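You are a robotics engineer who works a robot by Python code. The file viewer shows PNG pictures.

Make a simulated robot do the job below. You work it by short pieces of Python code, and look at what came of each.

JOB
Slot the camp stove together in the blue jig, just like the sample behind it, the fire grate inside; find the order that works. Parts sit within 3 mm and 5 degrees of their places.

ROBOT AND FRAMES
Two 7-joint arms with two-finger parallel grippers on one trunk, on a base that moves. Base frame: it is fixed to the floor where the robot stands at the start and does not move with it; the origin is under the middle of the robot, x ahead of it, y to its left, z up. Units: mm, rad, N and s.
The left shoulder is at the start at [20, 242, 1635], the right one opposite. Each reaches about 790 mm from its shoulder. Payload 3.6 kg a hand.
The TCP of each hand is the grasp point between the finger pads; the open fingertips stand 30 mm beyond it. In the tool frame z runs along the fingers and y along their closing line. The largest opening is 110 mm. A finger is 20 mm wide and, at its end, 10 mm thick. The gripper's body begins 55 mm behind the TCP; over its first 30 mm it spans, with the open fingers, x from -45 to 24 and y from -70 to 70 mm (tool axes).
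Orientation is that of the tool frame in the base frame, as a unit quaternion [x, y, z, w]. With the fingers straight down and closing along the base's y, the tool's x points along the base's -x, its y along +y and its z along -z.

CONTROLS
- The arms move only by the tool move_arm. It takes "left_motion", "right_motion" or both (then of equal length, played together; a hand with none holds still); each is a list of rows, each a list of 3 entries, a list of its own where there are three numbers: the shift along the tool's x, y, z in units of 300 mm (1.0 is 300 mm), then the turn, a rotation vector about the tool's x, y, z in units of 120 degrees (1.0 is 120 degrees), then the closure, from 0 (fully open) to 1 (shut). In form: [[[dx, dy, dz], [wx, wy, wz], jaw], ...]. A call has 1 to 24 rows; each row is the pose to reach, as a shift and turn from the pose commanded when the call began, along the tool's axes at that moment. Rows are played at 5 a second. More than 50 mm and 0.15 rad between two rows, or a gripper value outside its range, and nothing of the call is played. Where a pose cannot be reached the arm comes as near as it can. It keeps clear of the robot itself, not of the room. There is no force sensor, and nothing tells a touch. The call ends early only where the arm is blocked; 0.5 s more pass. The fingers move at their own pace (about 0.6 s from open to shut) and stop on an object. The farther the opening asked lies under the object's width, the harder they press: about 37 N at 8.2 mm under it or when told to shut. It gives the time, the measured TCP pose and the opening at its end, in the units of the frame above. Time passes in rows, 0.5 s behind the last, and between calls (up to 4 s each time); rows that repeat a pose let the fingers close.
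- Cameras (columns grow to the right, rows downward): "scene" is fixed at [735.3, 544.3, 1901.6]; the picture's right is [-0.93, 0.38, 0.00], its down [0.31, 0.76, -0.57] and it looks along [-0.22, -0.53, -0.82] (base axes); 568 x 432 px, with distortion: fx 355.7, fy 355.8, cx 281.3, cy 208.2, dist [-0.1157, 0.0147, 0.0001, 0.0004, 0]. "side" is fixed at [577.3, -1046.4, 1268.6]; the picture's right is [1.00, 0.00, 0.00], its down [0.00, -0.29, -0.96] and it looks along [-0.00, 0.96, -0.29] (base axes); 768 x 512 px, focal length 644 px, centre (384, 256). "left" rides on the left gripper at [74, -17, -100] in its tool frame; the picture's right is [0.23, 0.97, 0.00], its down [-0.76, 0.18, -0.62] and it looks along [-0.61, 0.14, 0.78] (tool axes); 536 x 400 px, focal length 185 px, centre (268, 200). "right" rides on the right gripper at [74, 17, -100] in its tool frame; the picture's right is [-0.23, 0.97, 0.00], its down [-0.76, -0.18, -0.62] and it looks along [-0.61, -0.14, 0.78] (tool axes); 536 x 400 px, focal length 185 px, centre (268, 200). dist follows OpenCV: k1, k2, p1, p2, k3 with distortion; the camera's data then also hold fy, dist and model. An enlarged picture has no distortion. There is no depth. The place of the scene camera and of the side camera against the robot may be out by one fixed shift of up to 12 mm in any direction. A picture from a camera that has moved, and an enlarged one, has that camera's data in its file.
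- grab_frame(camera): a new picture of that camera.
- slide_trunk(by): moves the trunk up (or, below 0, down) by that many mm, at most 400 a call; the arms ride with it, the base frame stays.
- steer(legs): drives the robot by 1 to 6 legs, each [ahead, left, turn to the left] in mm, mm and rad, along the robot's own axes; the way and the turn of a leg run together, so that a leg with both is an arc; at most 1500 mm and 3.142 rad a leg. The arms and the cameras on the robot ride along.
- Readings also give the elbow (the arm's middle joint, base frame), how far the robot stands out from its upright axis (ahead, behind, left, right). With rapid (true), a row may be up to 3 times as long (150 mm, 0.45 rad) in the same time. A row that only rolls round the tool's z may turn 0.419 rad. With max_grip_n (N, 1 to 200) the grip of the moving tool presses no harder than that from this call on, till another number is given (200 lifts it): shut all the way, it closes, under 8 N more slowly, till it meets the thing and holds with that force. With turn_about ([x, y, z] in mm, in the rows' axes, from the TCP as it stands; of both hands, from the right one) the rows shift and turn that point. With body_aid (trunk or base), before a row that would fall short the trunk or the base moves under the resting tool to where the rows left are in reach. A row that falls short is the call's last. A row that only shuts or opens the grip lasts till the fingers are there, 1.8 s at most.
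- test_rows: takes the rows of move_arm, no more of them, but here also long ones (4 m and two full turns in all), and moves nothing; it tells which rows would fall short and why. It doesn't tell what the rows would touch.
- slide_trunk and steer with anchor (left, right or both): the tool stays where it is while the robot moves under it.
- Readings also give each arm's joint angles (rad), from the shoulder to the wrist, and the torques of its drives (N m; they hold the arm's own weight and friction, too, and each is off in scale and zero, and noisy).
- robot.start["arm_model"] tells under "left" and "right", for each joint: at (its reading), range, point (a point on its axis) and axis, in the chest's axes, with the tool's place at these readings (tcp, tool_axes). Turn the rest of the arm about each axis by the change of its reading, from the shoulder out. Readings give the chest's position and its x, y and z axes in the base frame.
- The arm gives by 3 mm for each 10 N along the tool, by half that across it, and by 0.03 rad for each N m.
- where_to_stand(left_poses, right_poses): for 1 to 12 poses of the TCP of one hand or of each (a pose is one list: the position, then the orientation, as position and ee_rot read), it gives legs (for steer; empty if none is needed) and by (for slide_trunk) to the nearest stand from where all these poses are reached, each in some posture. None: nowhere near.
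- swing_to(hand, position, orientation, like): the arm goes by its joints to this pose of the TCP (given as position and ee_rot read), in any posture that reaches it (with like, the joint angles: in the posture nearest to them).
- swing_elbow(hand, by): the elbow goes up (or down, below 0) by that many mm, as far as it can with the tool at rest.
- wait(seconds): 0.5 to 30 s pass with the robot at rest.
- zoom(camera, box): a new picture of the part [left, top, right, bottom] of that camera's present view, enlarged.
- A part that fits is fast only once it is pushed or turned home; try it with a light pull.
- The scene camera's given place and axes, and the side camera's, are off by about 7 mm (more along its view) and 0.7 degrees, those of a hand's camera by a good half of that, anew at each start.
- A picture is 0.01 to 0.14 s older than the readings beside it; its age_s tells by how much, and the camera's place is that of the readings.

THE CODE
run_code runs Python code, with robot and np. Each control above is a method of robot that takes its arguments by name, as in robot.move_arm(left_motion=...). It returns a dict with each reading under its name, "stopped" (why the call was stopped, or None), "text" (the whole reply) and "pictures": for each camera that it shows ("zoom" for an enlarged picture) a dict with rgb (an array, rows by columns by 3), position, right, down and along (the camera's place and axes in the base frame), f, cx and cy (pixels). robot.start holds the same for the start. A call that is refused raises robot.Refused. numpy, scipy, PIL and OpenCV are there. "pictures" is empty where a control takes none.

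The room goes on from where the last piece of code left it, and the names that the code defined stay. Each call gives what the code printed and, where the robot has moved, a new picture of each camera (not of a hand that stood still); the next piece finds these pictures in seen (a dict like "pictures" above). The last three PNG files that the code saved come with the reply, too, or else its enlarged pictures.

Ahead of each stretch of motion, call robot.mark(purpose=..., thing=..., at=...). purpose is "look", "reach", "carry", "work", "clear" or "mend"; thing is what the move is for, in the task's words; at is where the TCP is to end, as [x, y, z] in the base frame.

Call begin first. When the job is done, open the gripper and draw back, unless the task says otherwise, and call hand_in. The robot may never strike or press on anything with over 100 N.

Request:
begin()

```text
The code runs in /workdir/runs/start0.
t: 0.0
left_position: [378.2, 162.3, 1092.8]
left_ee_rot: [0.0, 1.0, 0.0, 0.0]
left_width: 110.1
left_joint angles: [0.171, -0.014, -0.248, 1.33, 0.597, -1.813, 0.812]
left_joint torques: [6.75, -1.73, -0.01, 7.06, -0.05, -0.02, -0.01]
left_elbow: [101.5, 230.7, 1331.4]
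right_position: [344.3, -566.8, 1241.7]
right_ee_rot: [0.0, 1.0, 0.0, -0.001]
right_width: 110.1
right_joint angles: [0.119, 1.101, -0.223, 1.37, 1.635, -1.681, 0.429]
right_joint torques: [5.14, 17.12, 8.35, 2.61, -0.04, -0.23, -0.1]
right_elbow: [63.2, -514.2, 1494.1]
trunk travel left (down, up): [-748.0, 15.0]
robot x, y, heading: [0.5, 2.4, 0.0]
stands out: [437.0, 270.0, 296.0, 636.0]
chest position: [0.7, -0.3, 1633.8]
chest axes: [[1.0, 0.0, 0.0001], [0.0, 1.0, 0.0002], [-0.0001, -0.0002, 1.0]]
at 0 s; pictures: scene, right, left, side
```

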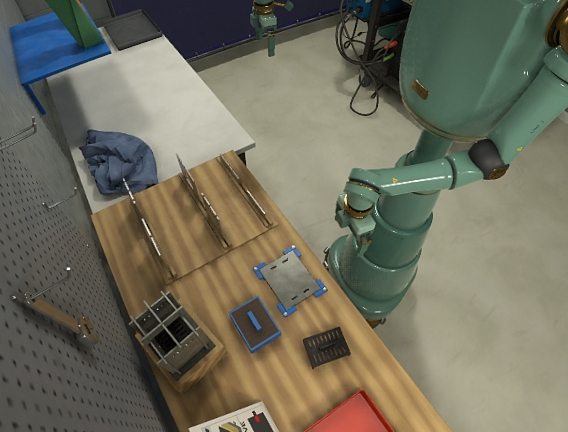

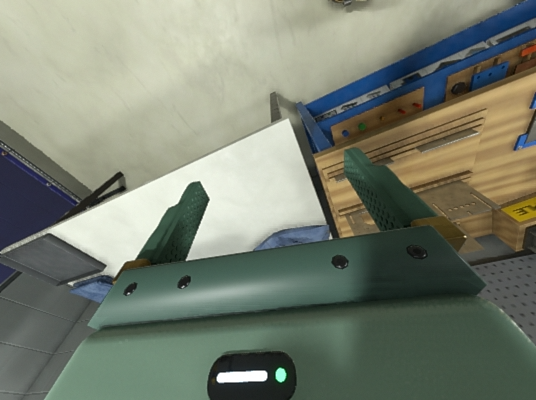

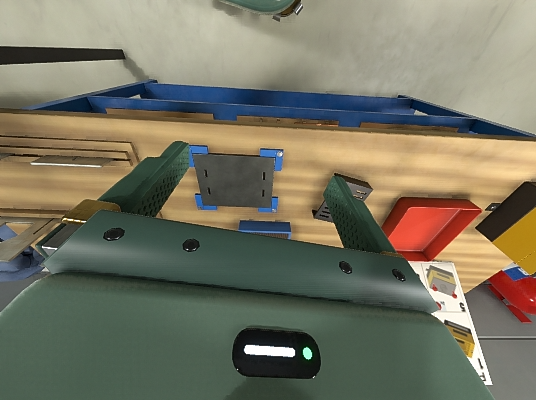

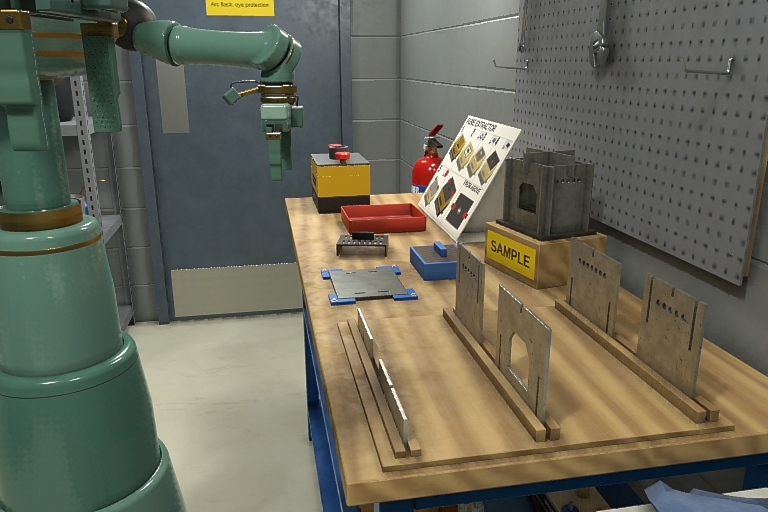

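```python
from PIL import Image
import os
def Z(cam, box, name):
    r = robot.zoom(camera=cam, box=box)
    p = r['pictures']['zoom']
    Image.fromarray(p['rgb']).save(name)
    return p
zs={}
zs['s1']=Z('side',[480,130,630,300],'a1.png')
zs['s2']=Z('scene',[115,280,235,400],'a2.png')
zs['s3']=Z('side',[420,220,740,460],'a3.png')
for k,p in zs.items(): print(k,p['rgb'].shape,{a:b for a,b in p.items() if a!='rgb'})
print(robot.start.keys())
print(robot.start['arm_model'])
```

```text
s1 (512, 768, 3) {'position': array([  577.3, -1046.4,  1268.6]), 'right': array([1.e+00, 7.e-04, 0.e+00]), 'down': array([ 2.000e-04, -2.932e-01, -9.560e-01]), 'along': array([-7.000e-04,  9.560e-01, -2.932e-01]), 'f': 1938.9, 'cx': -131.0, 'cy': 379.5, 'age_s': 0.046}
s2 (434, 568, 3) {'position': array([ 735.3,  544.3, 1901.6]), 'right': array([-0.9266,  0.3761,  0.    ]), 'down': array([ 0.3085,  0.7599, -0.5722]), 'along': array([-0.2152, -0.5302, -0.8201]), 'f': 1167.2, 'cx': 651.6, 'cy': -237.2, 'age_s': 0.032}
s3 (512, 768, 3) {'position': array([  577.3, -1046.4,  1268.6]), 'right': array([1.e+00, 7.e-04, 0.e+00]), 'down': array([ 2.000e-04, -2.932e-01, -9.560e-01]), 'along': array([-7.000e-04,  9.560e-01, -2.932e-01]), 'f': 1373.4, 'cx': -34.1, 'cy': 76.8, 'age_s': 0.046}
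dict_keys(['stopped', 'text', 't', 'left_position', 'left_ee_rot', 'left_width', 'left_joint angles', 'left_joint torques', 'left_elbow', 'right_position', 'right_ee_rot', 'right_width', 'right_joint angles', 'right_joint torques', 'right_elbow', 'trunk travel left (down, up)', 'robot x, y, heading', 'stands out', 'chest position', 'chest axes', 'pictures', 'arm_model'])
{'left': {'at': [0.17104, -0.01361, -0.24696, 1.33081, 0.59708, -1.8127, 0.81193], 'range': [[-1.15192, 2.96706], [-0.40143, 2.56563], [-2.56563, 2.56563], [0.03491, 2.51327], [-2.86234, 2.86234], [-2.86234, 2.86234], [-3.00197, 3.00197]], 'point': [[19.6, 174.0, 0.2], [19.6, 242.0, 0.2], [35.5, 240.7, -92.0], [100.6, 230.6, -302.3], [188.0, 209.7, -337.9], [377.6, 162.6, -351.7], [377.6, 162.6, -406.7]], 'axis': [[0.0, -1.0, 0.0002], [0.9854, 0.0, 0.1704], [-0.1704, 0.0138, 0.9853], [-0.2432, -0.9696, -0.0284], [-0.968, 0.2407, 0.0705], [-0.6284, -0.5956, 0.5004], [0.0, 0.0003, 1.0]], 'slides': [False, False, False, False, False, False, False], 'tcp': [377.6, 162.5, -541.7], 'tool_axes': [[-1.0, 0.0001, 0.0], [0.0001, 1.0, -0.0003], [0.0, -0.0003, -1.0]]}, 'right': {'at': [0.11833, 1.10218, -0.22305, 1.37061, 1.63572, -1.68093, 0.42953], 'range': [[-1.15192, 2.96706], [-0.40143, 2.56563], [-2.56563, 2.56563], [0.03491, 2.51327], [-2.86234, 2.86234], [-2.86234, 2.86234], [-3.00197, 3.00197]], 'point': [[19.6, -173.4, 0.3], [19.6, -241.4, 0.3], [24.6, -324.9, -41.7], [65.2, -516.9, -141.9], [151.5, -550.3, -169.8], [343.9, -565.8, -202.7], [343.9, -565.9, -257.7]], 'axis': [[0.0, -1.0, 0.0002], [-0.993, 0.0, -0.1183], [0.0534, -0.8923, -0.4483], [0.1167, -0.4403, 0.8902], [0.9825, -0.0795, -0.1682], [0.3597, -0.7878, -0.5], [-0.0004, -0.0004, -1.0]], 'slides': [False, False, False, False, False, False, False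], 'tcp': [343.8, -565.9, -392.7], 'tool_axes': [[-1.0, 0.0009, 0.0004], [0.0009, 1.0, -0.0004], [-0.0004, -0.0004, -1.0]]}}
at 0 s; pictures: a1.png, a2.png, a3.png
```

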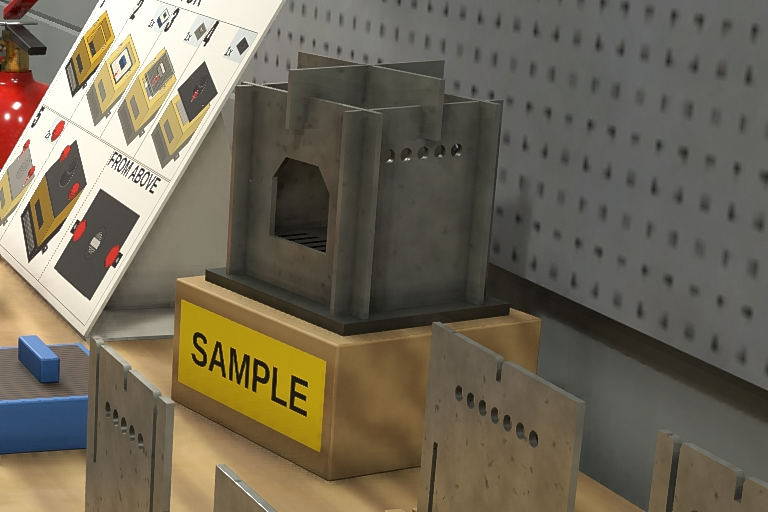

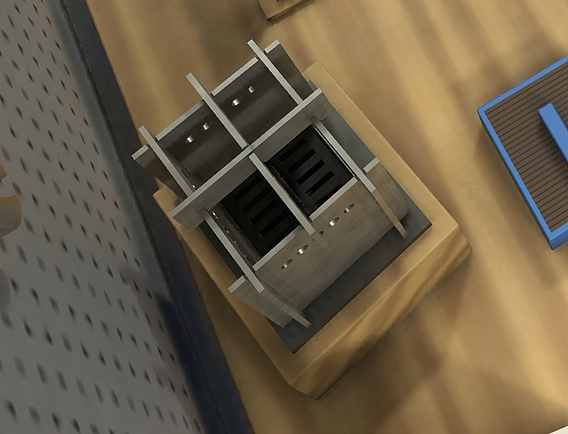

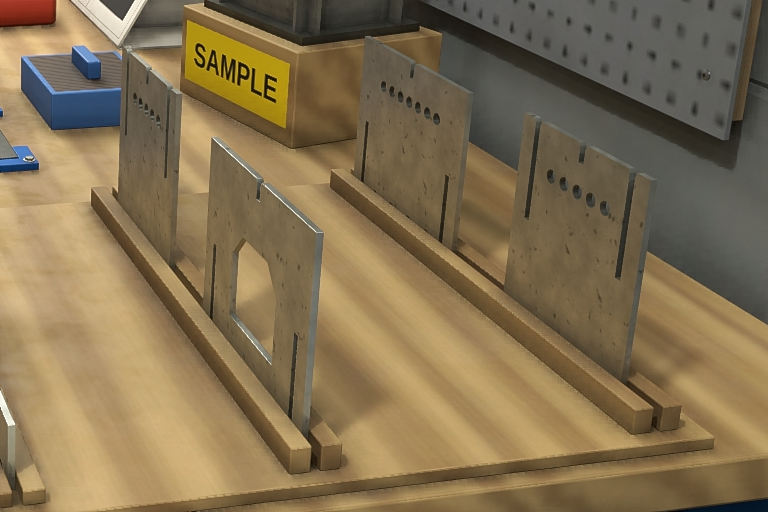

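```python
zs['jig_scene']=Z('scene',[240,235,340,325],'a1.png')
zs['jig_side']=Z('side',[305,220,433,315],'a2.png')
zs['bars_side']=Z('side',[320,290,480,480],'a3.png')
for k in ['jig_scene','jig_side','bars_side']: p=zs[k];print(k,p['rgb'].shape,{a:b for a,b in p.items() if a!='rgb'})
for k,p in robot.start['pictures'].items(): print(k,p['rgb'].shape,{a:b for a,b in p.items() if a!='rgb'})
```

```text
jig_scene (434, 568, 3) {'position': array([ 735.3,  544.3, 1901.6]), 'right': array([-0.9266,  0.3761,  0.    ]), 'down': array([ 0.3085,  0.7599, -0.5722]), 'along': array([-0.2152, -0.5302, -0.8201]), 'f': 1682.7, 'cx': 242.1, 'cy': -127.1, 'age_s': 0.032}
jig_side (512, 768, 3) {'position': array([  577.3, -1046.4,  1268.6]), 'right': array([1.e+00, 7.e-04, 0.e+00]), 'down': array([ 2.000e-04, -2.932e-01, -9.560e-01]), 'along': array([-7.000e-04,  9.560e-01, -2.932e-01]), 'f': 3469.5, 'cx': 464.8, 'cy': 194.0, 'age_s': 0.046}
bars_side (512, 768, 3) {'position': array([  577.3, -1046.4,  1268.6]), 'right': array([1.e+00, 7.e-04, 0.e+00]), 'down': array([ 2.000e-04, -2.932e-01, -9.560e-01]), 'along': array([-7.000e-04,  9.560e-01, -2.932e-01]), 'f': 1734.8, 'cx': 340.9, 'cy': -91.6, 'age_s': 0.046}
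scene (432, 568, 3) {'position': array([ 735.3,  544.3, 1901.6]), 'right': array([-0.9266,  0.3761,  0.    ]), 'down': array([ 0.3085,  0.7599, -0.5722]), 'along': array([-0.2152, -0.5302, -0.8201]), 'f': 355.7, 'cx': 281.3, 'cy': 208.2, 'fy': 355.8, 'dist': array([-1.157e-01,  1.470e-02,  1.000e-04,  4.000e-04,  0.000e+00]), 'model': 'radial', 'age_s': 0.032}
right (400, 536, 3) {'position': array([ 271.7, -550.6, 1341.6]), 'right': array([2.288e-01, 9.734e-01, 7.000e-04]), 'down': array([ 0.762 , -0.1795,  0.6223]), 'along': array([ 0.6058, -0.1417, -0.7828]), 'f': 185.4, 'cx': 268.0, 'cy': 200.0, 'age_s': 0.031}
left (400, 536, 3) {'position': array([ 304. ,  145. , 1193.7]), 'right': array([-2.262e-01,  9.741e-01,  9.000e-04]), 'down': array([0.7618, 0.1764, 0.6234]), 'along': array([ 0.6071,  0.1417, -0.7819]), 'f': 185.4, 'cx': 268.0, 'cy': 200.0, 'age_s': 0.037}
side (512, 768, 3) {'position': array([  577.3, -1046.4,  1268.6]), 'right': array([1.e+00, 7.e-04, 0.e+00]), 'down': array([ 2.000e-04, -2.932e-01, -9.560e-01]), 'along': array([-7.000e-04,  9.560e-01, -2.932e-01]), 'f': 643.8, 'cx': 384.0, 'cy': 256.0, 'age_s': 0.046}
at 0 s; pictures: a1.png, a2.png, a3.png
```

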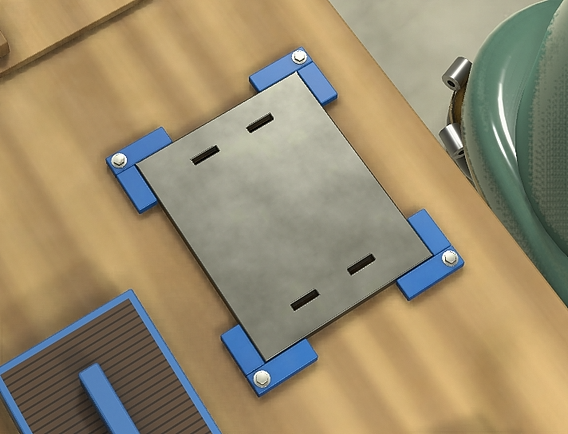

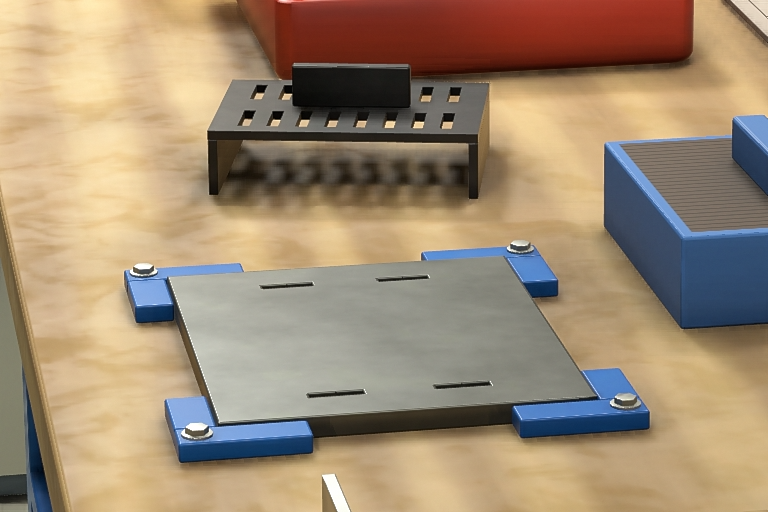

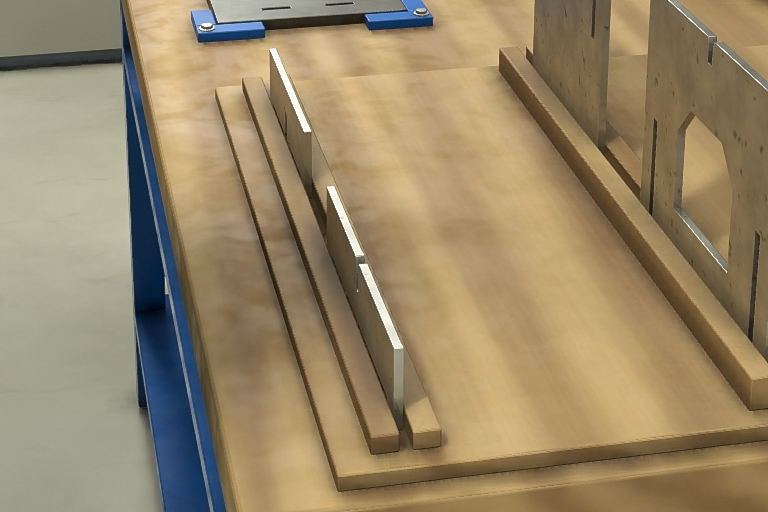

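```python
zs['rack_scene']=Z('scene',[105,140,295,290],'a1.png')
zs['grate_scene']=Z('scene',[290,315,365,380],'a2.png')
zs['jig_left']=Z('left',[175,130,305,230],'a3.png')
```

```text
at 0 s; pictures: a1.png, a2.png, a3.png
```

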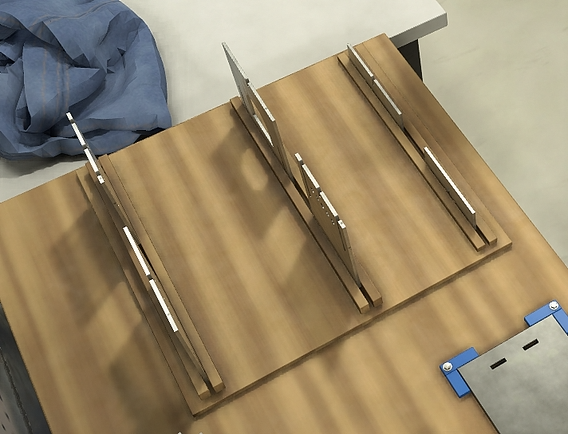

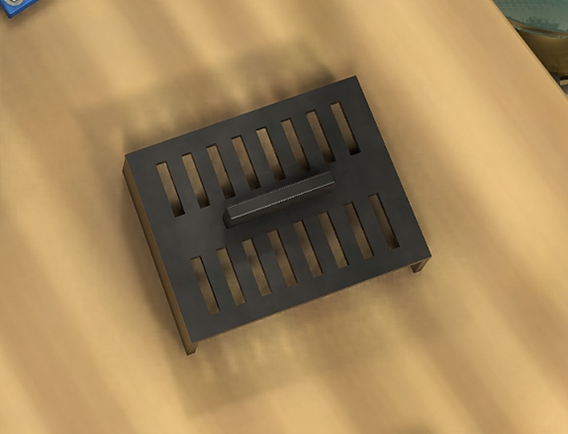

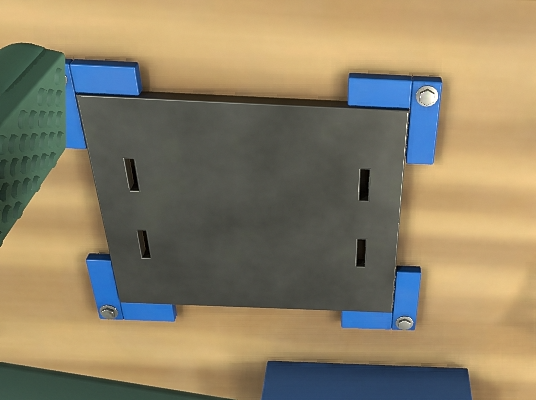

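```python
import cv2
from scipy.spatial.transform import Rotation as Rot
from scipy.optimize import least_squares
np.set_printoptions(precision=2, suppress=True, linewidth=150)
def ray(p,uv):
    d=p['right']*(uv[0]-p['cx'])/p['f']+p['down']*(uv[1]-p['cy'])/p['f']+p['along']
    return np.array(p['position'],float), d/np.linalg.norm(d)
def proj(p,X):
    X=np.atleast_2d(X)-p['position']
    z=X@p['along']
    return np.stack([p['cx']+p['f']*(X@p['right'])/z, p['cy']+p['f']*(X@p['down'])/z],-1)
def tri(obs):
    A=np.zeros((3,3));b=np.zeros(3);rs=[]
    for p,uv in obs:
        o,d=ray(p,uv);M=np.eye(3)-np.outer(d,d);A+=M;b+=M@o;rs.append((o,M))
    X=np.linalg.solve(A,b)
    return X,np.array([np.linalg.norm(M@(X-o)) for o,M in rs])
def onz(p,uv,z):
    o,d=ray(p,uv);return o+d*(z-o[2])/d[2]
S=[(297,72),(135,165),(267,360),(433,255)]
D=[(218,423),(597,399),(505,257),(169,278)]
L=[(77,95),(120,303),(393,312),(408,110)]
for s,d,l in zip(S,D,L):
    print(tri([(zs['jig_scene'],s),(zs['jig_side'],d),(zs['jig_left'],l)]), tri([(zs['jig_scene'],s),(zs['jig_side'],d)]),tri([(zs['jig_left'],l),(zs['jig_side'],d)]))
zs['w1']=Z('side',[440,235,540,345],'a1.png')
zs['w2']=Z('side',[555,228,715,405],'a2.png')
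zs['r1']=Z('right',[310,90,536,260],'a3.png')
```

```text
(array([490.45,  38.26, 854.94]), array([2.03, 3.77, 2.88])) (array([491.64,  40.32, 855.74]), array([2.4, 2.4])) (array([491.45,  36.84, 854.99]), array([3.09, 3.09]))
(array([619.61,  61.18, 855.14]), array([2.65, 2.01, 2.46])) (array([620.  ,  63.72, 855.22]), array([1.55, 1.55])) (array([620.34,  59.01, 855.81]), array([1.4, 1.4]))
(array([589.46, 220.24, 854.9 ]), array([2.46, 2.35, 0.56])) (array([589.46, 220.79, 854.98]), array([2.37, 2.37])) (array([591.15, 220.14, 854.2 ]), array([0.91, 0.91]))
(array([461.4 , 196.63, 853.76]), array([2.1 , 3.3 , 1.62])) (array([462.14, 197.39, 854.57]), array([2.57, 2.57])) (array([462.65, 196.52, 853.04]), array([2.31, 2.31]))
at 0 s; pictures: a1.png, a2.png, a3.png
```

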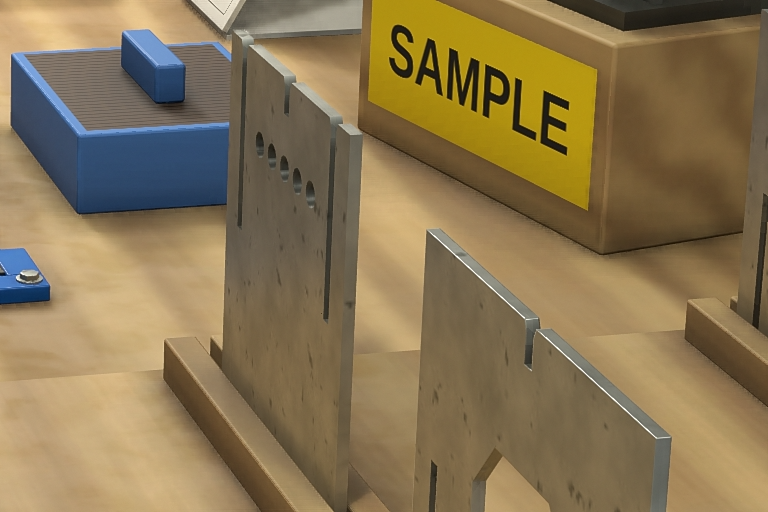

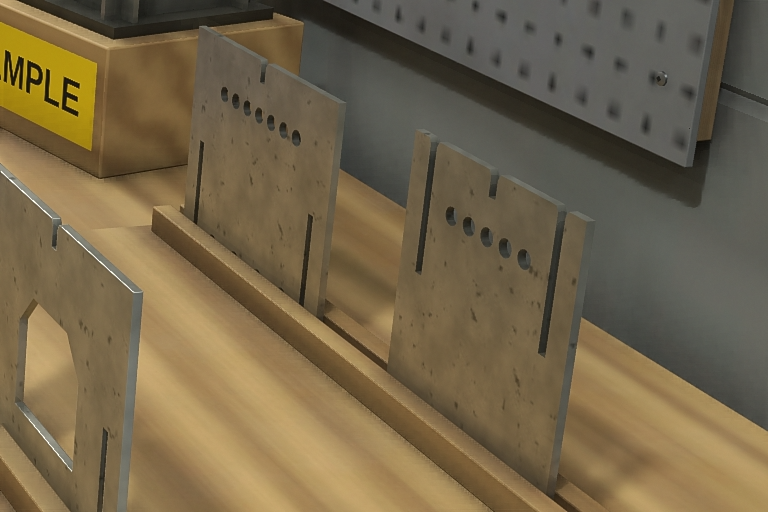

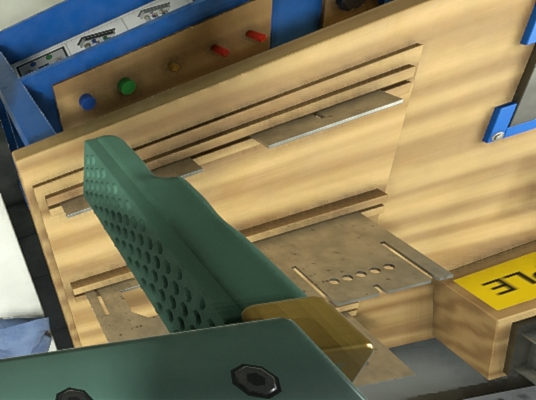

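```python
zs['sa1']=Z('side',[490,140,618,225],'a1.png')
zs['sa2']=Z('side',[485,190,613,275],'a2.png')
zs['sa3']=Z('scene',[122,285,217,357],'a3.png')
```

```text
at 0 s; pictures: a1.png, a2.png, a3.png
```

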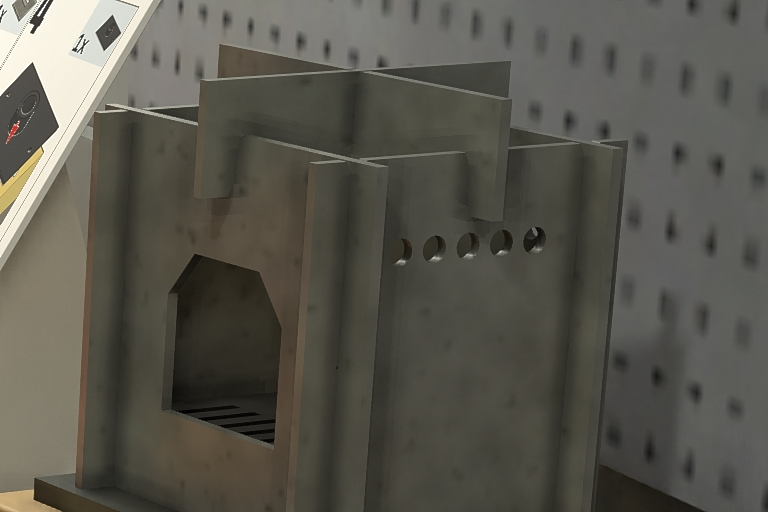

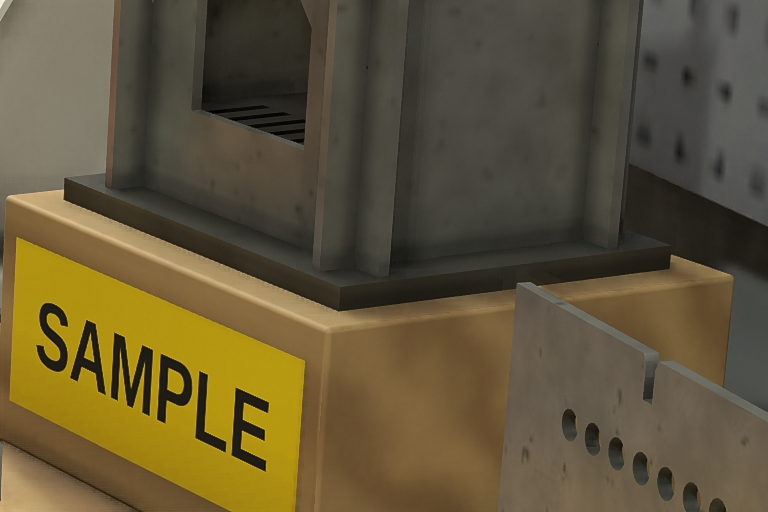

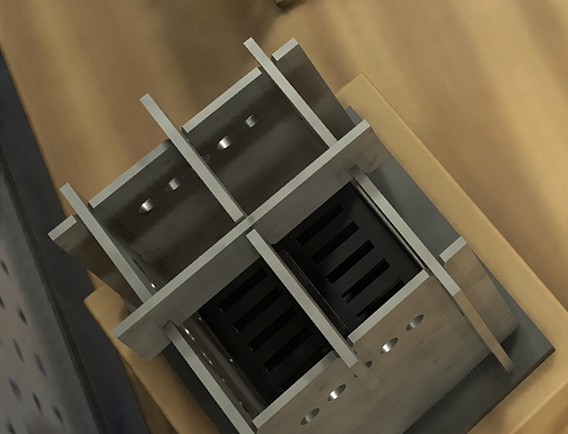

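```python
zs['ra1']=Z('scene',[100,170,195,242],'a1.png')
zs['ra2']=Z('scene',[115,205,210,277],'a2.png')
zs['ra3']=Z('scene',[155,148,250,220],'a3.png')
```

```text
at 0 s; pictures: a1.png, a2.png, a3.png
```

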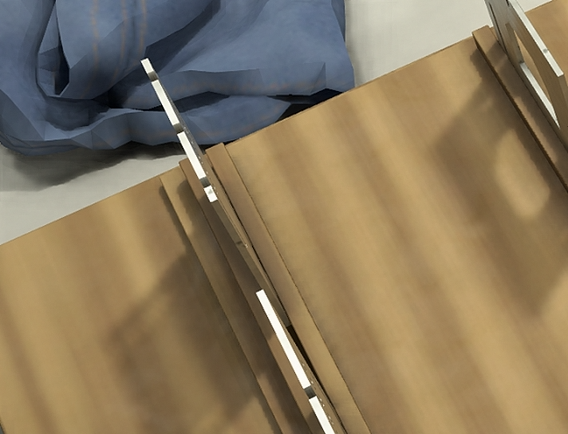

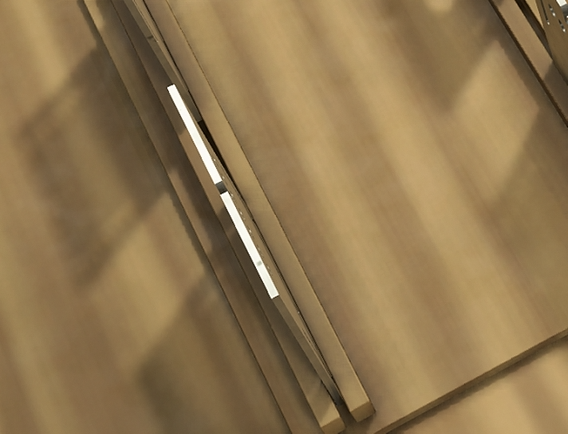

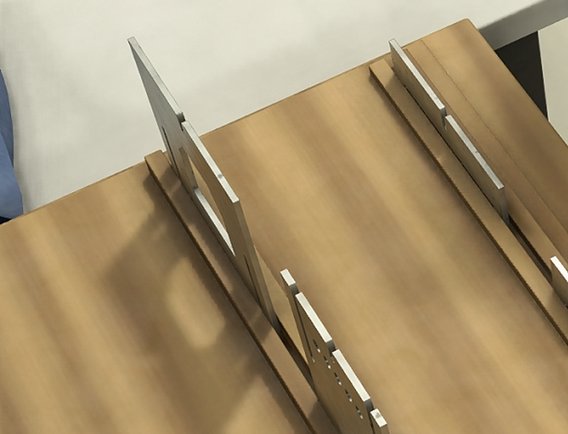

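```python
zs['ra4']=Z('scene',[165,185,260,257],'a1.png')
zs['ra5']=Z('scene',[195,150,290,232],'a2.png')
zs['lb']=Z('left',[0,120,150,240],'a3.png')
```

```text
at 0 s; pictures: a1.png, a2.png, a3.png
```

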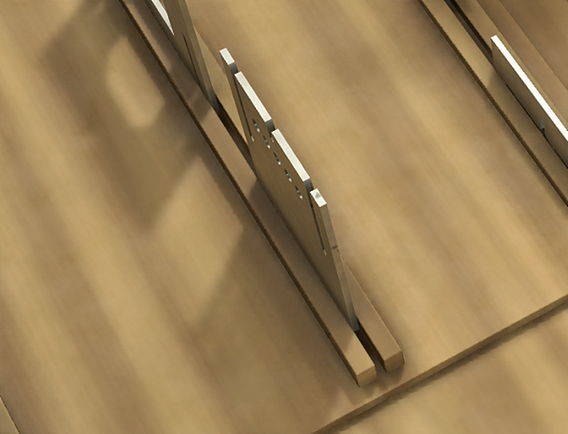

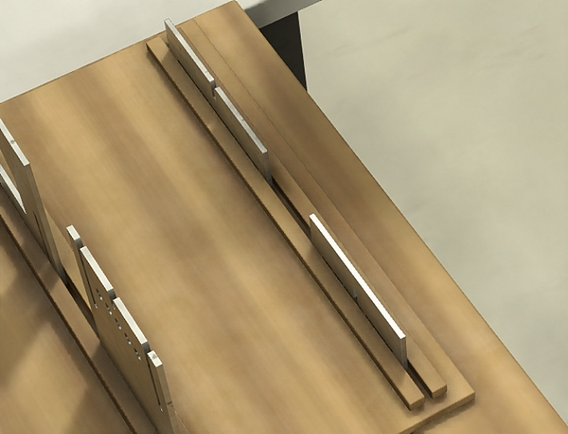

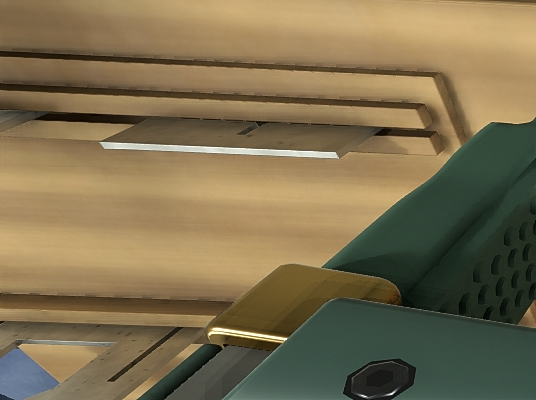

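```python
zs['sb1']=Z('side',[430,235,558,320],'a1.png')
zs['sb2']=Z('side',[460,275,588,360],'a2.png')
zs['sb3']=Z('side',[460,365,588,450],'a3.png')
```

```text
at 0 s; pictures: a1.png, a2.png, a3.png
```

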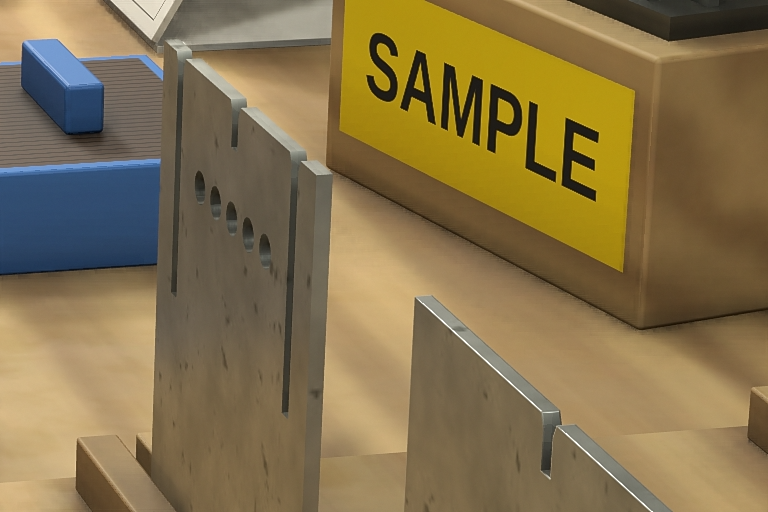

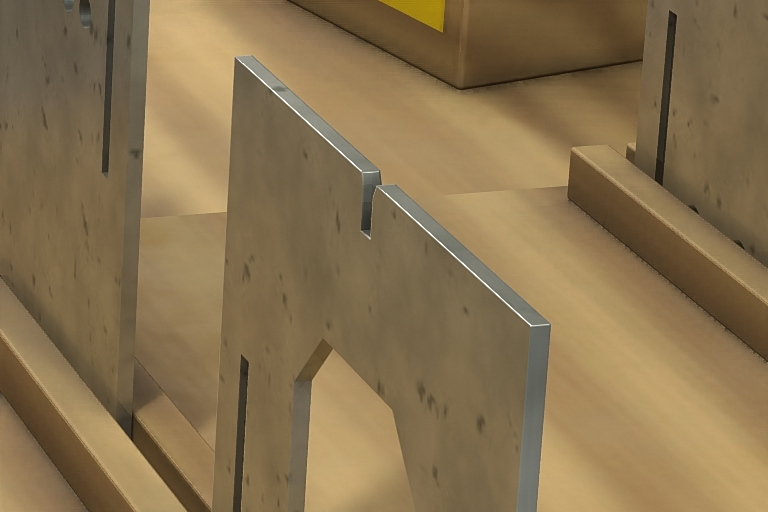

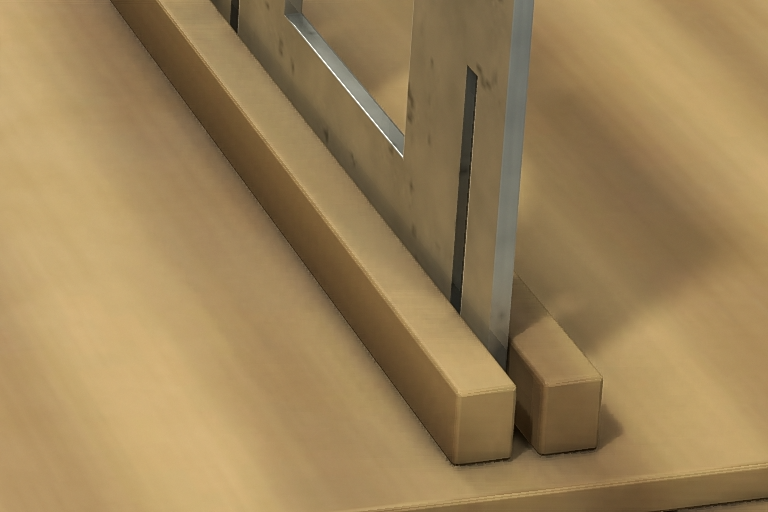

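```python
zs['sc1']=Z('side',[535,230,663,315],'a1.png')
zs['sc2']=Z('side',[610,265,738,350],'a2.png')
zs['sc3']=Z('side',[620,350,748,435],'a3.png')
```

```text
at 0 s; pictures: a1.png, a2.png, a3.png
```

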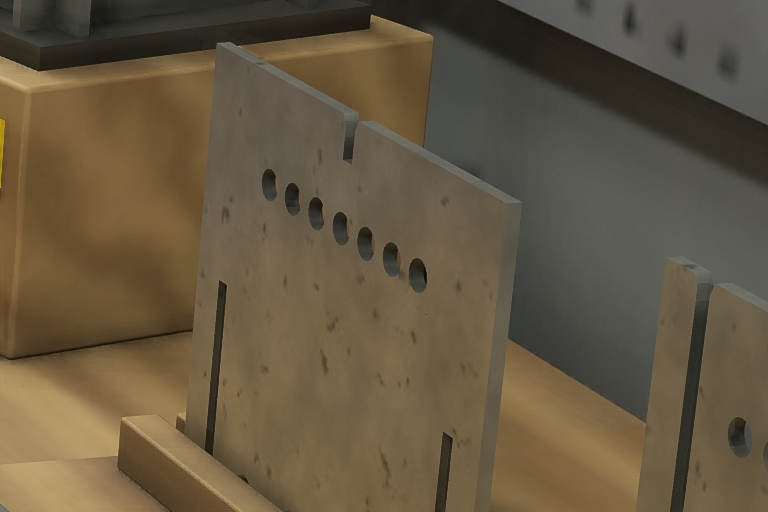

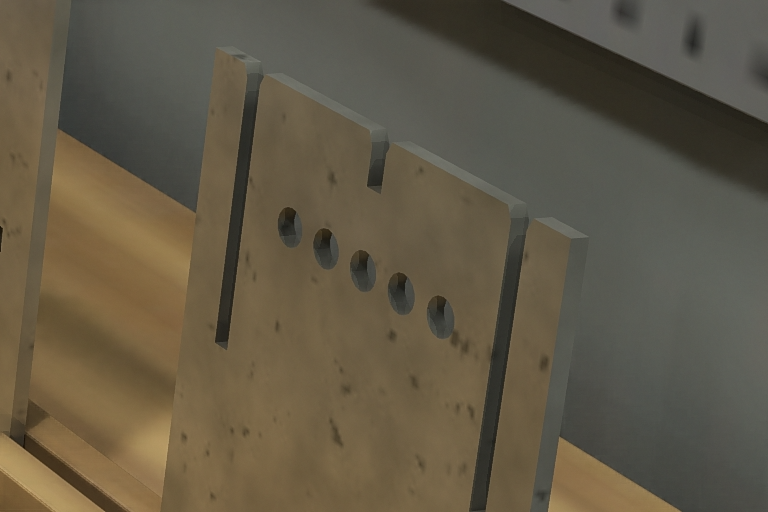

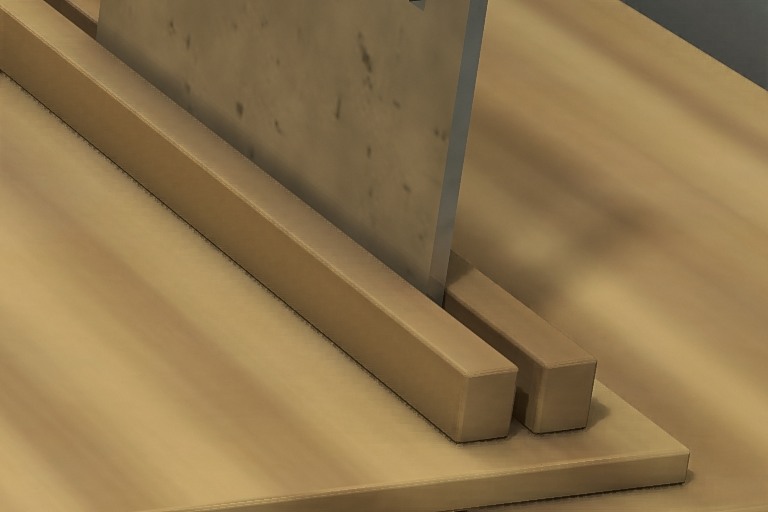

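```python
zs['sd1']=Z('side',[310,298,438,383],'a1.png')
zs['sd2']=Z('side',[330,352,458,437],'a2.png')
zs['sd3']=Z('side',[335,405,463,490],'a3.png')
```

```text
at 0 s; pictures: a1.png, a2.png, a3.png
```

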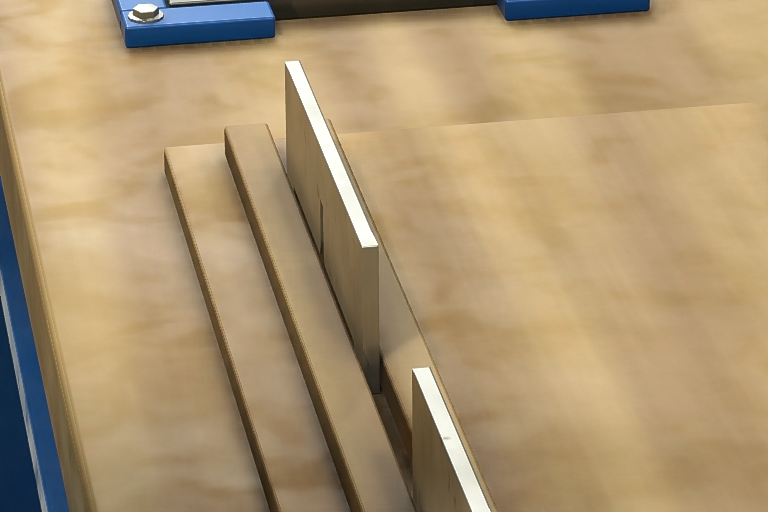

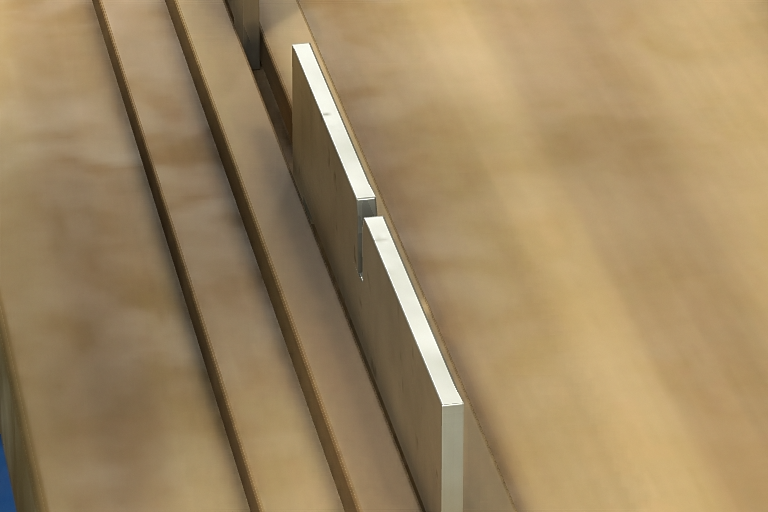

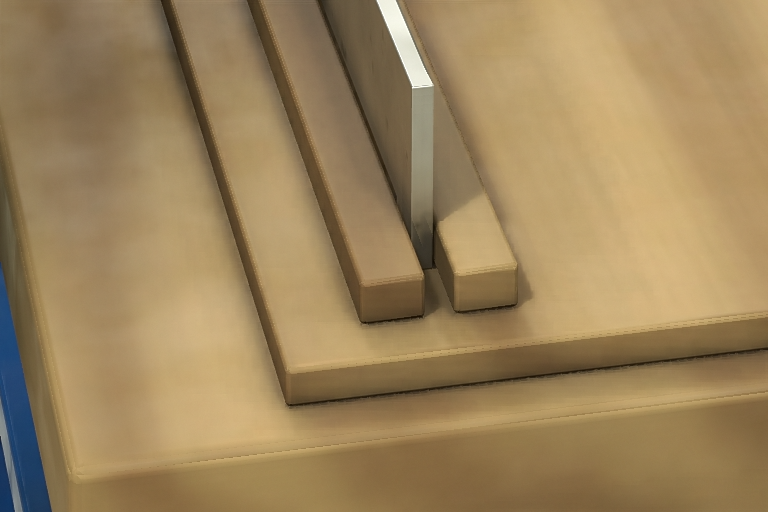

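```python
zs['fl_side']=Z('side',[215,105,343,190],'a1.png')
zs['fr_scene']=Z('scene',[220,0,315,72],'a2.png')
zs['fl_scene']=Z('scene',[310,190,405,262],'a3.png')
```

```text
at 0 s; pictures: a1.png, a2.png, a3.png
```

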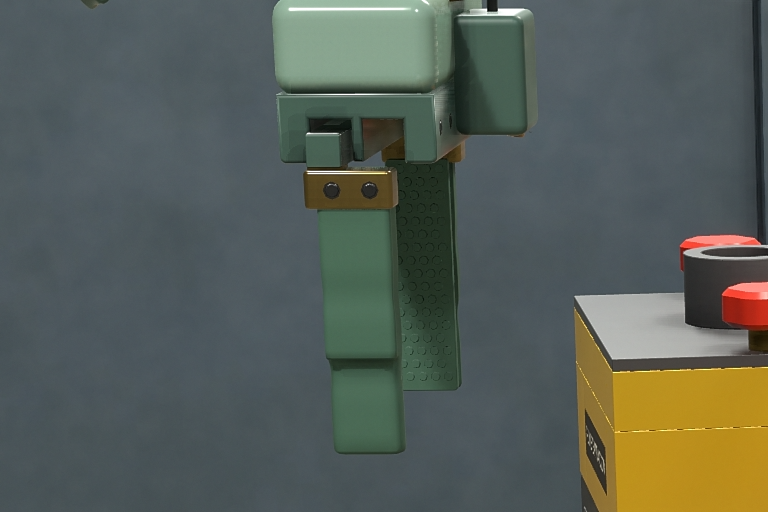

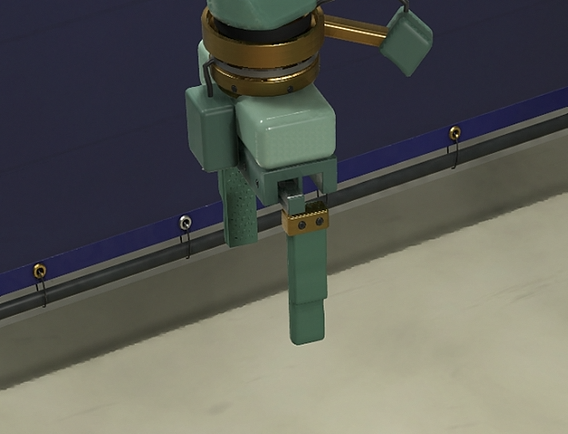

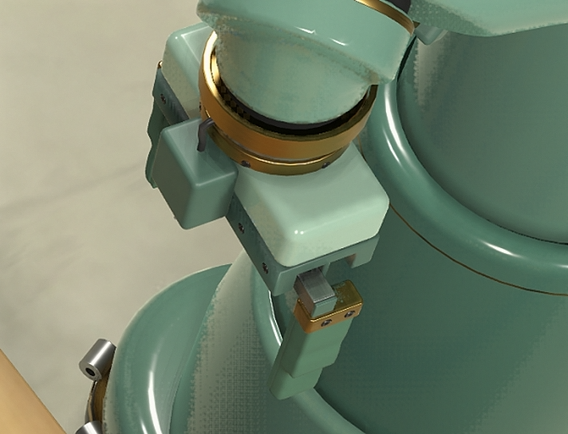

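```python
zs['fr_side']=Z('side',[0,50,192,178],'a1.png')
zs['fr_r']=Z('right',[150,120,400,300],'a2.png')
zs['fl_l']=Z('left',[140,120,390,300],'a3.png')
```

```text
at 0 s; pictures: a1.png, a2.png, a3.png
```

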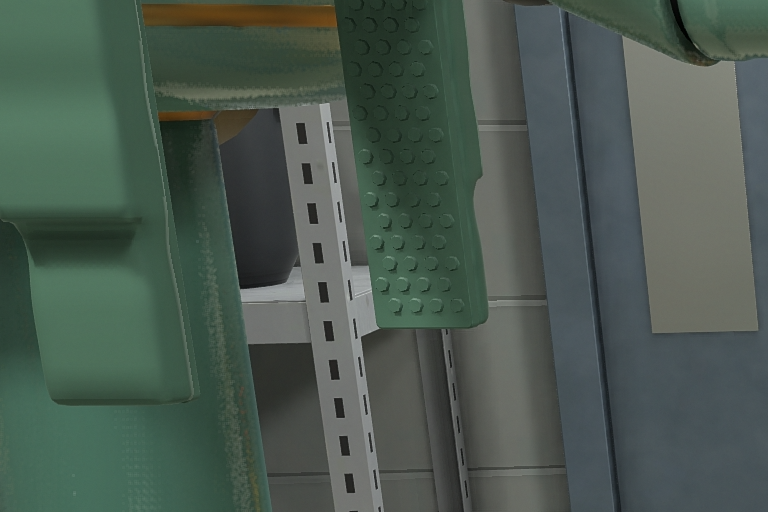

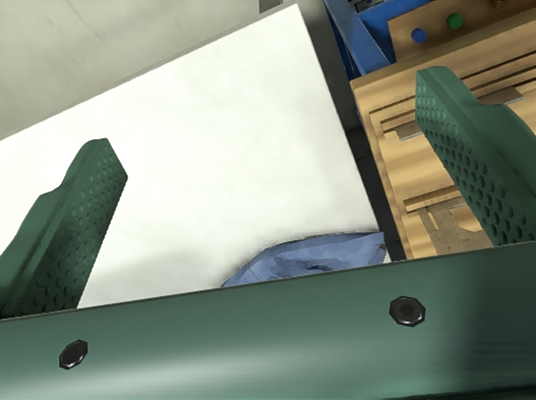

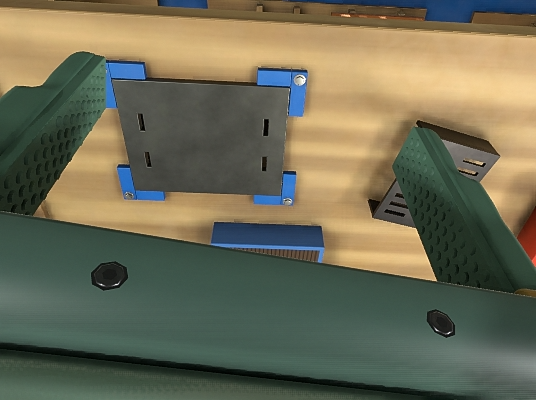

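```python
camof={'jig_scene':'scene','jig_side':'side','jig_left':'left','lb':'left','r1':'right','fr_r':'right','fl_l':'left','fl_side':'side','fr_side':'side','fr_scene':'scene','fl_scene':'scene','grate_scene':'scene','rack_scene':'scene','s2':'scene','sa3':'scene'}
for k in zs:
    if k not in camof: camof[k]='scene' if k.startswith('ra') else 'side'
def corr(p,c):
    # c: shift (cam axes) and rotvec (cam axes)
    Rm=np.stack([p['right'],p['down'],p['along']],1)
    u,_,vt=np.linalg.svd(Rm);Rm=u@vt
    q=dict(p); q['position']=np.array(p['position'])+Rm@c[:3]
    Rn=Rm@Rot.from_rotvec(c[3:]).as_matrix()
    q['right'],q['down'],q['along']=Rn.T
    return q
OBS={}
for i,(s,d,l) in enumerate(zip(S,D,L)): OBS['J%d'%i]=[('jig_scene',s),('jig_side',d),('jig_left',l)]
OBS.update({
'S1p':[('sb1',(171.5,40.5)),('ra4',(323,205.5)),('r1',(451,277))],'S1m':[('sb1',(323.5,175.5)),('ra4',(222.5,49.5))],
'Fp':[('sb2',(243,56.5)),('ra3',(235.5,201.5))],'Fm':[('sb2',(540.5,324.5)),('ra3',(130.5,38))],
'Kp':[('sc1',(224,42.5)),('ra2',(275,296.5))],'Km':[('sc1',(513.5,203.5)),('ra2',(170.5,85.5))],
'S2p':[('sc2',(225,47.5)),('ra1',(213.5,200.5))],'S2m':[('sc2',(579.5,237)),('ra1',(144.5,59.5))],
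'B2p':[('sd1',(292,61.5)),('ra5',(403,336.5)),('lb',(338,155.5)),('r1',(402,100))],'B2m':[('sd1',(370,246.5)),('ra5',(312,214.5)),('lb',(102.5,145.5)),('r1',(271,146))],
'B1p':[('sd2',(300.5,43.5)),('ra3',(502,187.5))],'B1m':[('sd2',(452.5,404.5)),('ra3',(391,40))],
'sl0':[('jig_scene',(260,123)),('jig_side',(336,393)),('jig_left',(131.5,175))],
'sl1':[('jig_scene',(205,155.5)),('jig_side',(463,384.5)),('jig_left',(143.5,244.5))],
'sl2':[('jig_scene',(305,300)),('jig_side',(403,278)),('jig_left',(361,253))],
'sl3':[('jig_scene',(361,264.5)),('jig_side',(287,285.5)),('jig_left',(364,185))],
'G0':[('grate_scene',(356,76)),('jig_side',(208,131))],'G1':[('grate_scene',(124,156)),('jig_side',(481,135))],
'G2':[('grate_scene',(193,342)),('jig_side',(490,83))],'G3':[('grate_scene',(431,256)),('jig_side',(233,80))],
})
st=robot.start
def tool(r,h): return np.array(r[h+'_position']),Rot.from_quat(r[h+'_ee_rot']).as_matrix()
def tp(r,h,v): p,R=tool(r,h); return p+R@np.array(v,float)
FIX=[('fl_side',(368.5,453),tp(st,'left',[0,-64,30])),('fr_side',(423,328),tp(st,'right',[0,55,30])),('fr_side',(122,404),tp(st,'right',[0,-64,30])),
('fr_scene',(309,343),tp(st,'right',[0,64,30])),('fr_scene',(243,245),tp(st,'right',[0,-55,30])),
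('fr_r',(117,158),tp(st,'right',[0,-55,30])),('fr_r',(416,92),tp(st,'right',[0,55,30])),
('fl_l',(106,83),tp(st,'left',[0,-55,30])),('fl_l',(404,147),tp(st,'left',[0,55,30]))]
for k,uv,X in FIX: print(k,uv,proj(zs[k],X))
names=list(OBS); cams=['scene','side','left','right']
X0=np.array([tri([(zs[k],uv) for k,uv in OBS[n]])[0] for n in names])
def res(v):
    C={c:v[6*i:6*i+6]*np.array([1,1,1,.001,.001,.001]) for i,c in enumerate(cams)}
    X=dict(zip(names,v[24:].reshape(-1,3)))
    r=[]
    P={k:corr(zs[k],C[camof[k]]) for k in zs}
    for n in names:
        for k,uv in OBS[n]: r+=list((proj(P[k],X[n])[0]-uv)/1.0)
    for k,uv,Xf in FIX: r+=list((proj(P[k],Xf)[0]-uv)/ (zs[k]['f']/np.linalg.norm(Xf-zs[k]['position'])*1.0))
    for c in cams:
        s=1 if c in('scene','side') else .5
        r+=list(C[c][:3]/(7*s))+list(C[c][3:]/(.009*s))
    for g in (['J0','J1','J2','J3','sl0','sl1','sl2','sl3'],['S1p','S1m','S2p','S2m'],['Fp','Fm','Kp','Km'],['B1p','B1m'],['B2p','B2m'],['G0','G1','G2','G3']):
        z=np.array([X[n][2] for n in g]); r+=list((z-z.mean())/.2)
    return np.array(r)
sol=least_squares(res,np.r_[np.zeros(24),X0.ravel()],loss='soft_l1')
print(sol.cost); print(sol.x[:24].reshape(4,6))
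CAL={c:sol.x[6*i:6*i+6]*np.array([1,1,1,.001,.001,.001]) for i,c in enumerate(cams)}
PT=dict(zip(names,sol.x[24:].reshape(-1,3)))
for n in names: print(n,PT[n],[np.round(proj(corr(zs[k],CAL[camof[k]]),PT[n])[0]-uv,1).tolist() for k,uv in OBS[n]])
for k,uv,X in FIX: print(k,proj(corr(zs[k],CAL[camof[k]]),X)-uv)
for n in ['S1','S2','F','K','B1','B2']:
    a,b=PT[n+'m'],PT[n+'p'];d=b-a;print(n,(a+b)/2,np.linalg.norm(d),np.degrees(np.arctan2(-d[0],d[1])))
for a,b in [('J0','J1'),('J3','J2'),('J0','J3'),('J1','J2'),('sl0','sl1'),('sl3','sl2'),('sl0','sl3'),('sl1','sl2'),('G0','G1'),('G3','G2'),('G0','G3'),('G1','G2')]:
    d=PT[b]-PT[a];print(a,b,np.linalg.norm(d),np.degrees(np.arctan2(d[1],d[0])))
```

```text
fl_side (368.5, 453) [[350.73 442.34]]
fr_side (423, 328) [[401.01 324.54]]
fr_side (122, 404) [[ 88.72 404.28]]
fr_scene (309, 343) [[312.56 349.78]]
fr_scene (243, 245) [[246.48 253.03]]
fr_r (117, 158) [[118.22 145.97]]
fr_r (416, 92) [[406.95  86.34]]
fl_l (106, 83) [[124.35  89.82]]
fl_l (404, 147) [[409.37 147.53]]
20.698313205244055
[[ 2.77  1.71  4.73 -0.64  0.03 -1.5 ]
 [-6.74  2.73  1.66  4.59  0.75  5.28]
 [ 3.37  0.74  5.45  2.15  5.15 -6.83]
 [-0.98 -3.69  4.89 -0.65 -1.69  1.45]]
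J0 [487.73  43.99 857.38] [[0.1, 0.1], [0.2, -0.6], [-0.3, -0.3]]
J1 [615.61  67.06 857.33] [[0.4, -1.2], [0.7, -2.1], [0.1, -0.7]]
J2 [585.6  224.03 857.39] [[-0.9, 0.8], [-1.0, -0.7], [-0.8, 0.1]]
J3 [458.55 199.95 857.37] [[-0.5, -0.2], [-0.6, -0.4], [0.1, 0.5]]
S1p [687.87 -71.86 994.78] [[0.2, -0.1], [0.1, -0.2], [0.1, -0.8]]
S1m [ 709.92 -189.69  994.78] [[0.2, -0.0], [0.4, -0.1]]
Fp [ 722.22 -253.56  987.33] [[0.1, -0.1], [0.2, -0.1]]
Fm [ 750.23 -400.59  987.37] [[-0.1, 0.1], [-0.5, 0.2]]
Kp [881.5  -20.29 987.38] [[0.1, 0.1], [0.2, 0.1]]
Km [ 909.06 -167.67  987.32] [[0.3, -0.2], [0.7, -0.0]]
S2p [ 921.57 -231.46  994.76] [[0.0, -0.2], [0.0, -0.1]]
S2m [ 943.71 -348.9   994.84] [[-0.2, 0.3], [-0.6, 0.1]]
B2p [ 530.43 -101.4   895.38] [[-0.0, 0.2], [0.3, 1.5], [-1.2, 0.3], [0.8, 0.4]]
B2m [ 552.7  -219.08  895.43] [[-0.6, -0.1], [-0.4, 0.1], [0.4, 0.3], [-2.8, 0.5]]
B1p [ 564.8  -282.84  895.4 ] [[-0.2, 0.0], [-0.7, 0.3]]
B1m [ 592.87 -430.25  895.38] [[0.0, -0.0], [0.1, -0.1]]
sl0 [526.33  70.88 857.53] [[0.5, 0.3], [0.2, 0.8], [0.0, -0.2]]
sl1 [569.77  78.92 857.5 ] [[0.4, -0.3], [0.2, 0.7], [0.4, 0.1]]
sl2 [547.29 196.78 857.49] [[0.1, -0.3], [0.2, 0.7], [0.5, -0.1]]
sl3 [504.08 188.57 857.5 ] [[0.4, -0.3], [0.5, 0.6], [0.3, -0.3]]
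G0 [464.88 332.66 877.44] [[0.1, -0.1], [0.1, -0.1]]
G1 [577.32 325.21 877.41] [[-0.3, 0.0], [-0.3, -0.5]]
G2 [581.48 406.34 877.48] [[-0.6, 0.3], [-0.8, 0.3]]
G3 [470.28 413.8  877.46] [[0.4, -0.2], [0.4, 0.2]]
fl_side [[-1.12  0.86]]
fr_side [[ 3.54 -0.44]]
fr_side [[-0.63  0.97]]
fr_scene [[ 0.04 -0.83]]
fr_scene [[0.07 0.2 ]]
fr_r [[ 0.12 -3.39]]
fr_r [[0.07 1.29]]
fl_l [[0.88 0.67]]
fl_l [[-0.66 -0.74]]
S1 [ 698.89 -130.78  994.78] 119.88208780081641 10.602575876193542
S2 [ 932.64 -290.18  994.8 ] 119.50812983113346 10.678389336541642
F [ 736.22 -327.08  987.35] 149.67335165712652 10.785215372768407
K [895.28 -93.98 987.35] 149.9399395864832 10.591699455221454
B1 [ 578.84 -356.54  895.39] 150.05341079036577 10.784468586376859
B2 [ 541.56 -160.24  895.41] 119.77195649993325 10.718945785238649
J0 J1 129.94116224361778 10.224452258577362
J3 J2 129.3100266891024 10.729470841073843
J0 J3 158.66465275733484 100.59606701740131
J1 J2 159.8097551886726 100.82148759268033
sl0 sl1 44.176820479574964 10.483191718951794
sl3 sl2 43.98770538528514 10.767054449572857
sl0 sl3 119.76695591822487 100.70626328927526
sl1 sl2 119.9857657815305 100.79641741978607
G0 G1 112.69121017926925 -3.7919215630799457
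G3 G2 111.45021800149136 -3.8378509503862017
G0 G3 81.31737776392914 86.19065809145975
G1 G2 81.23716948104808 87.0659572918185
at 0 s; pictures: none, as the robot has not moved
```

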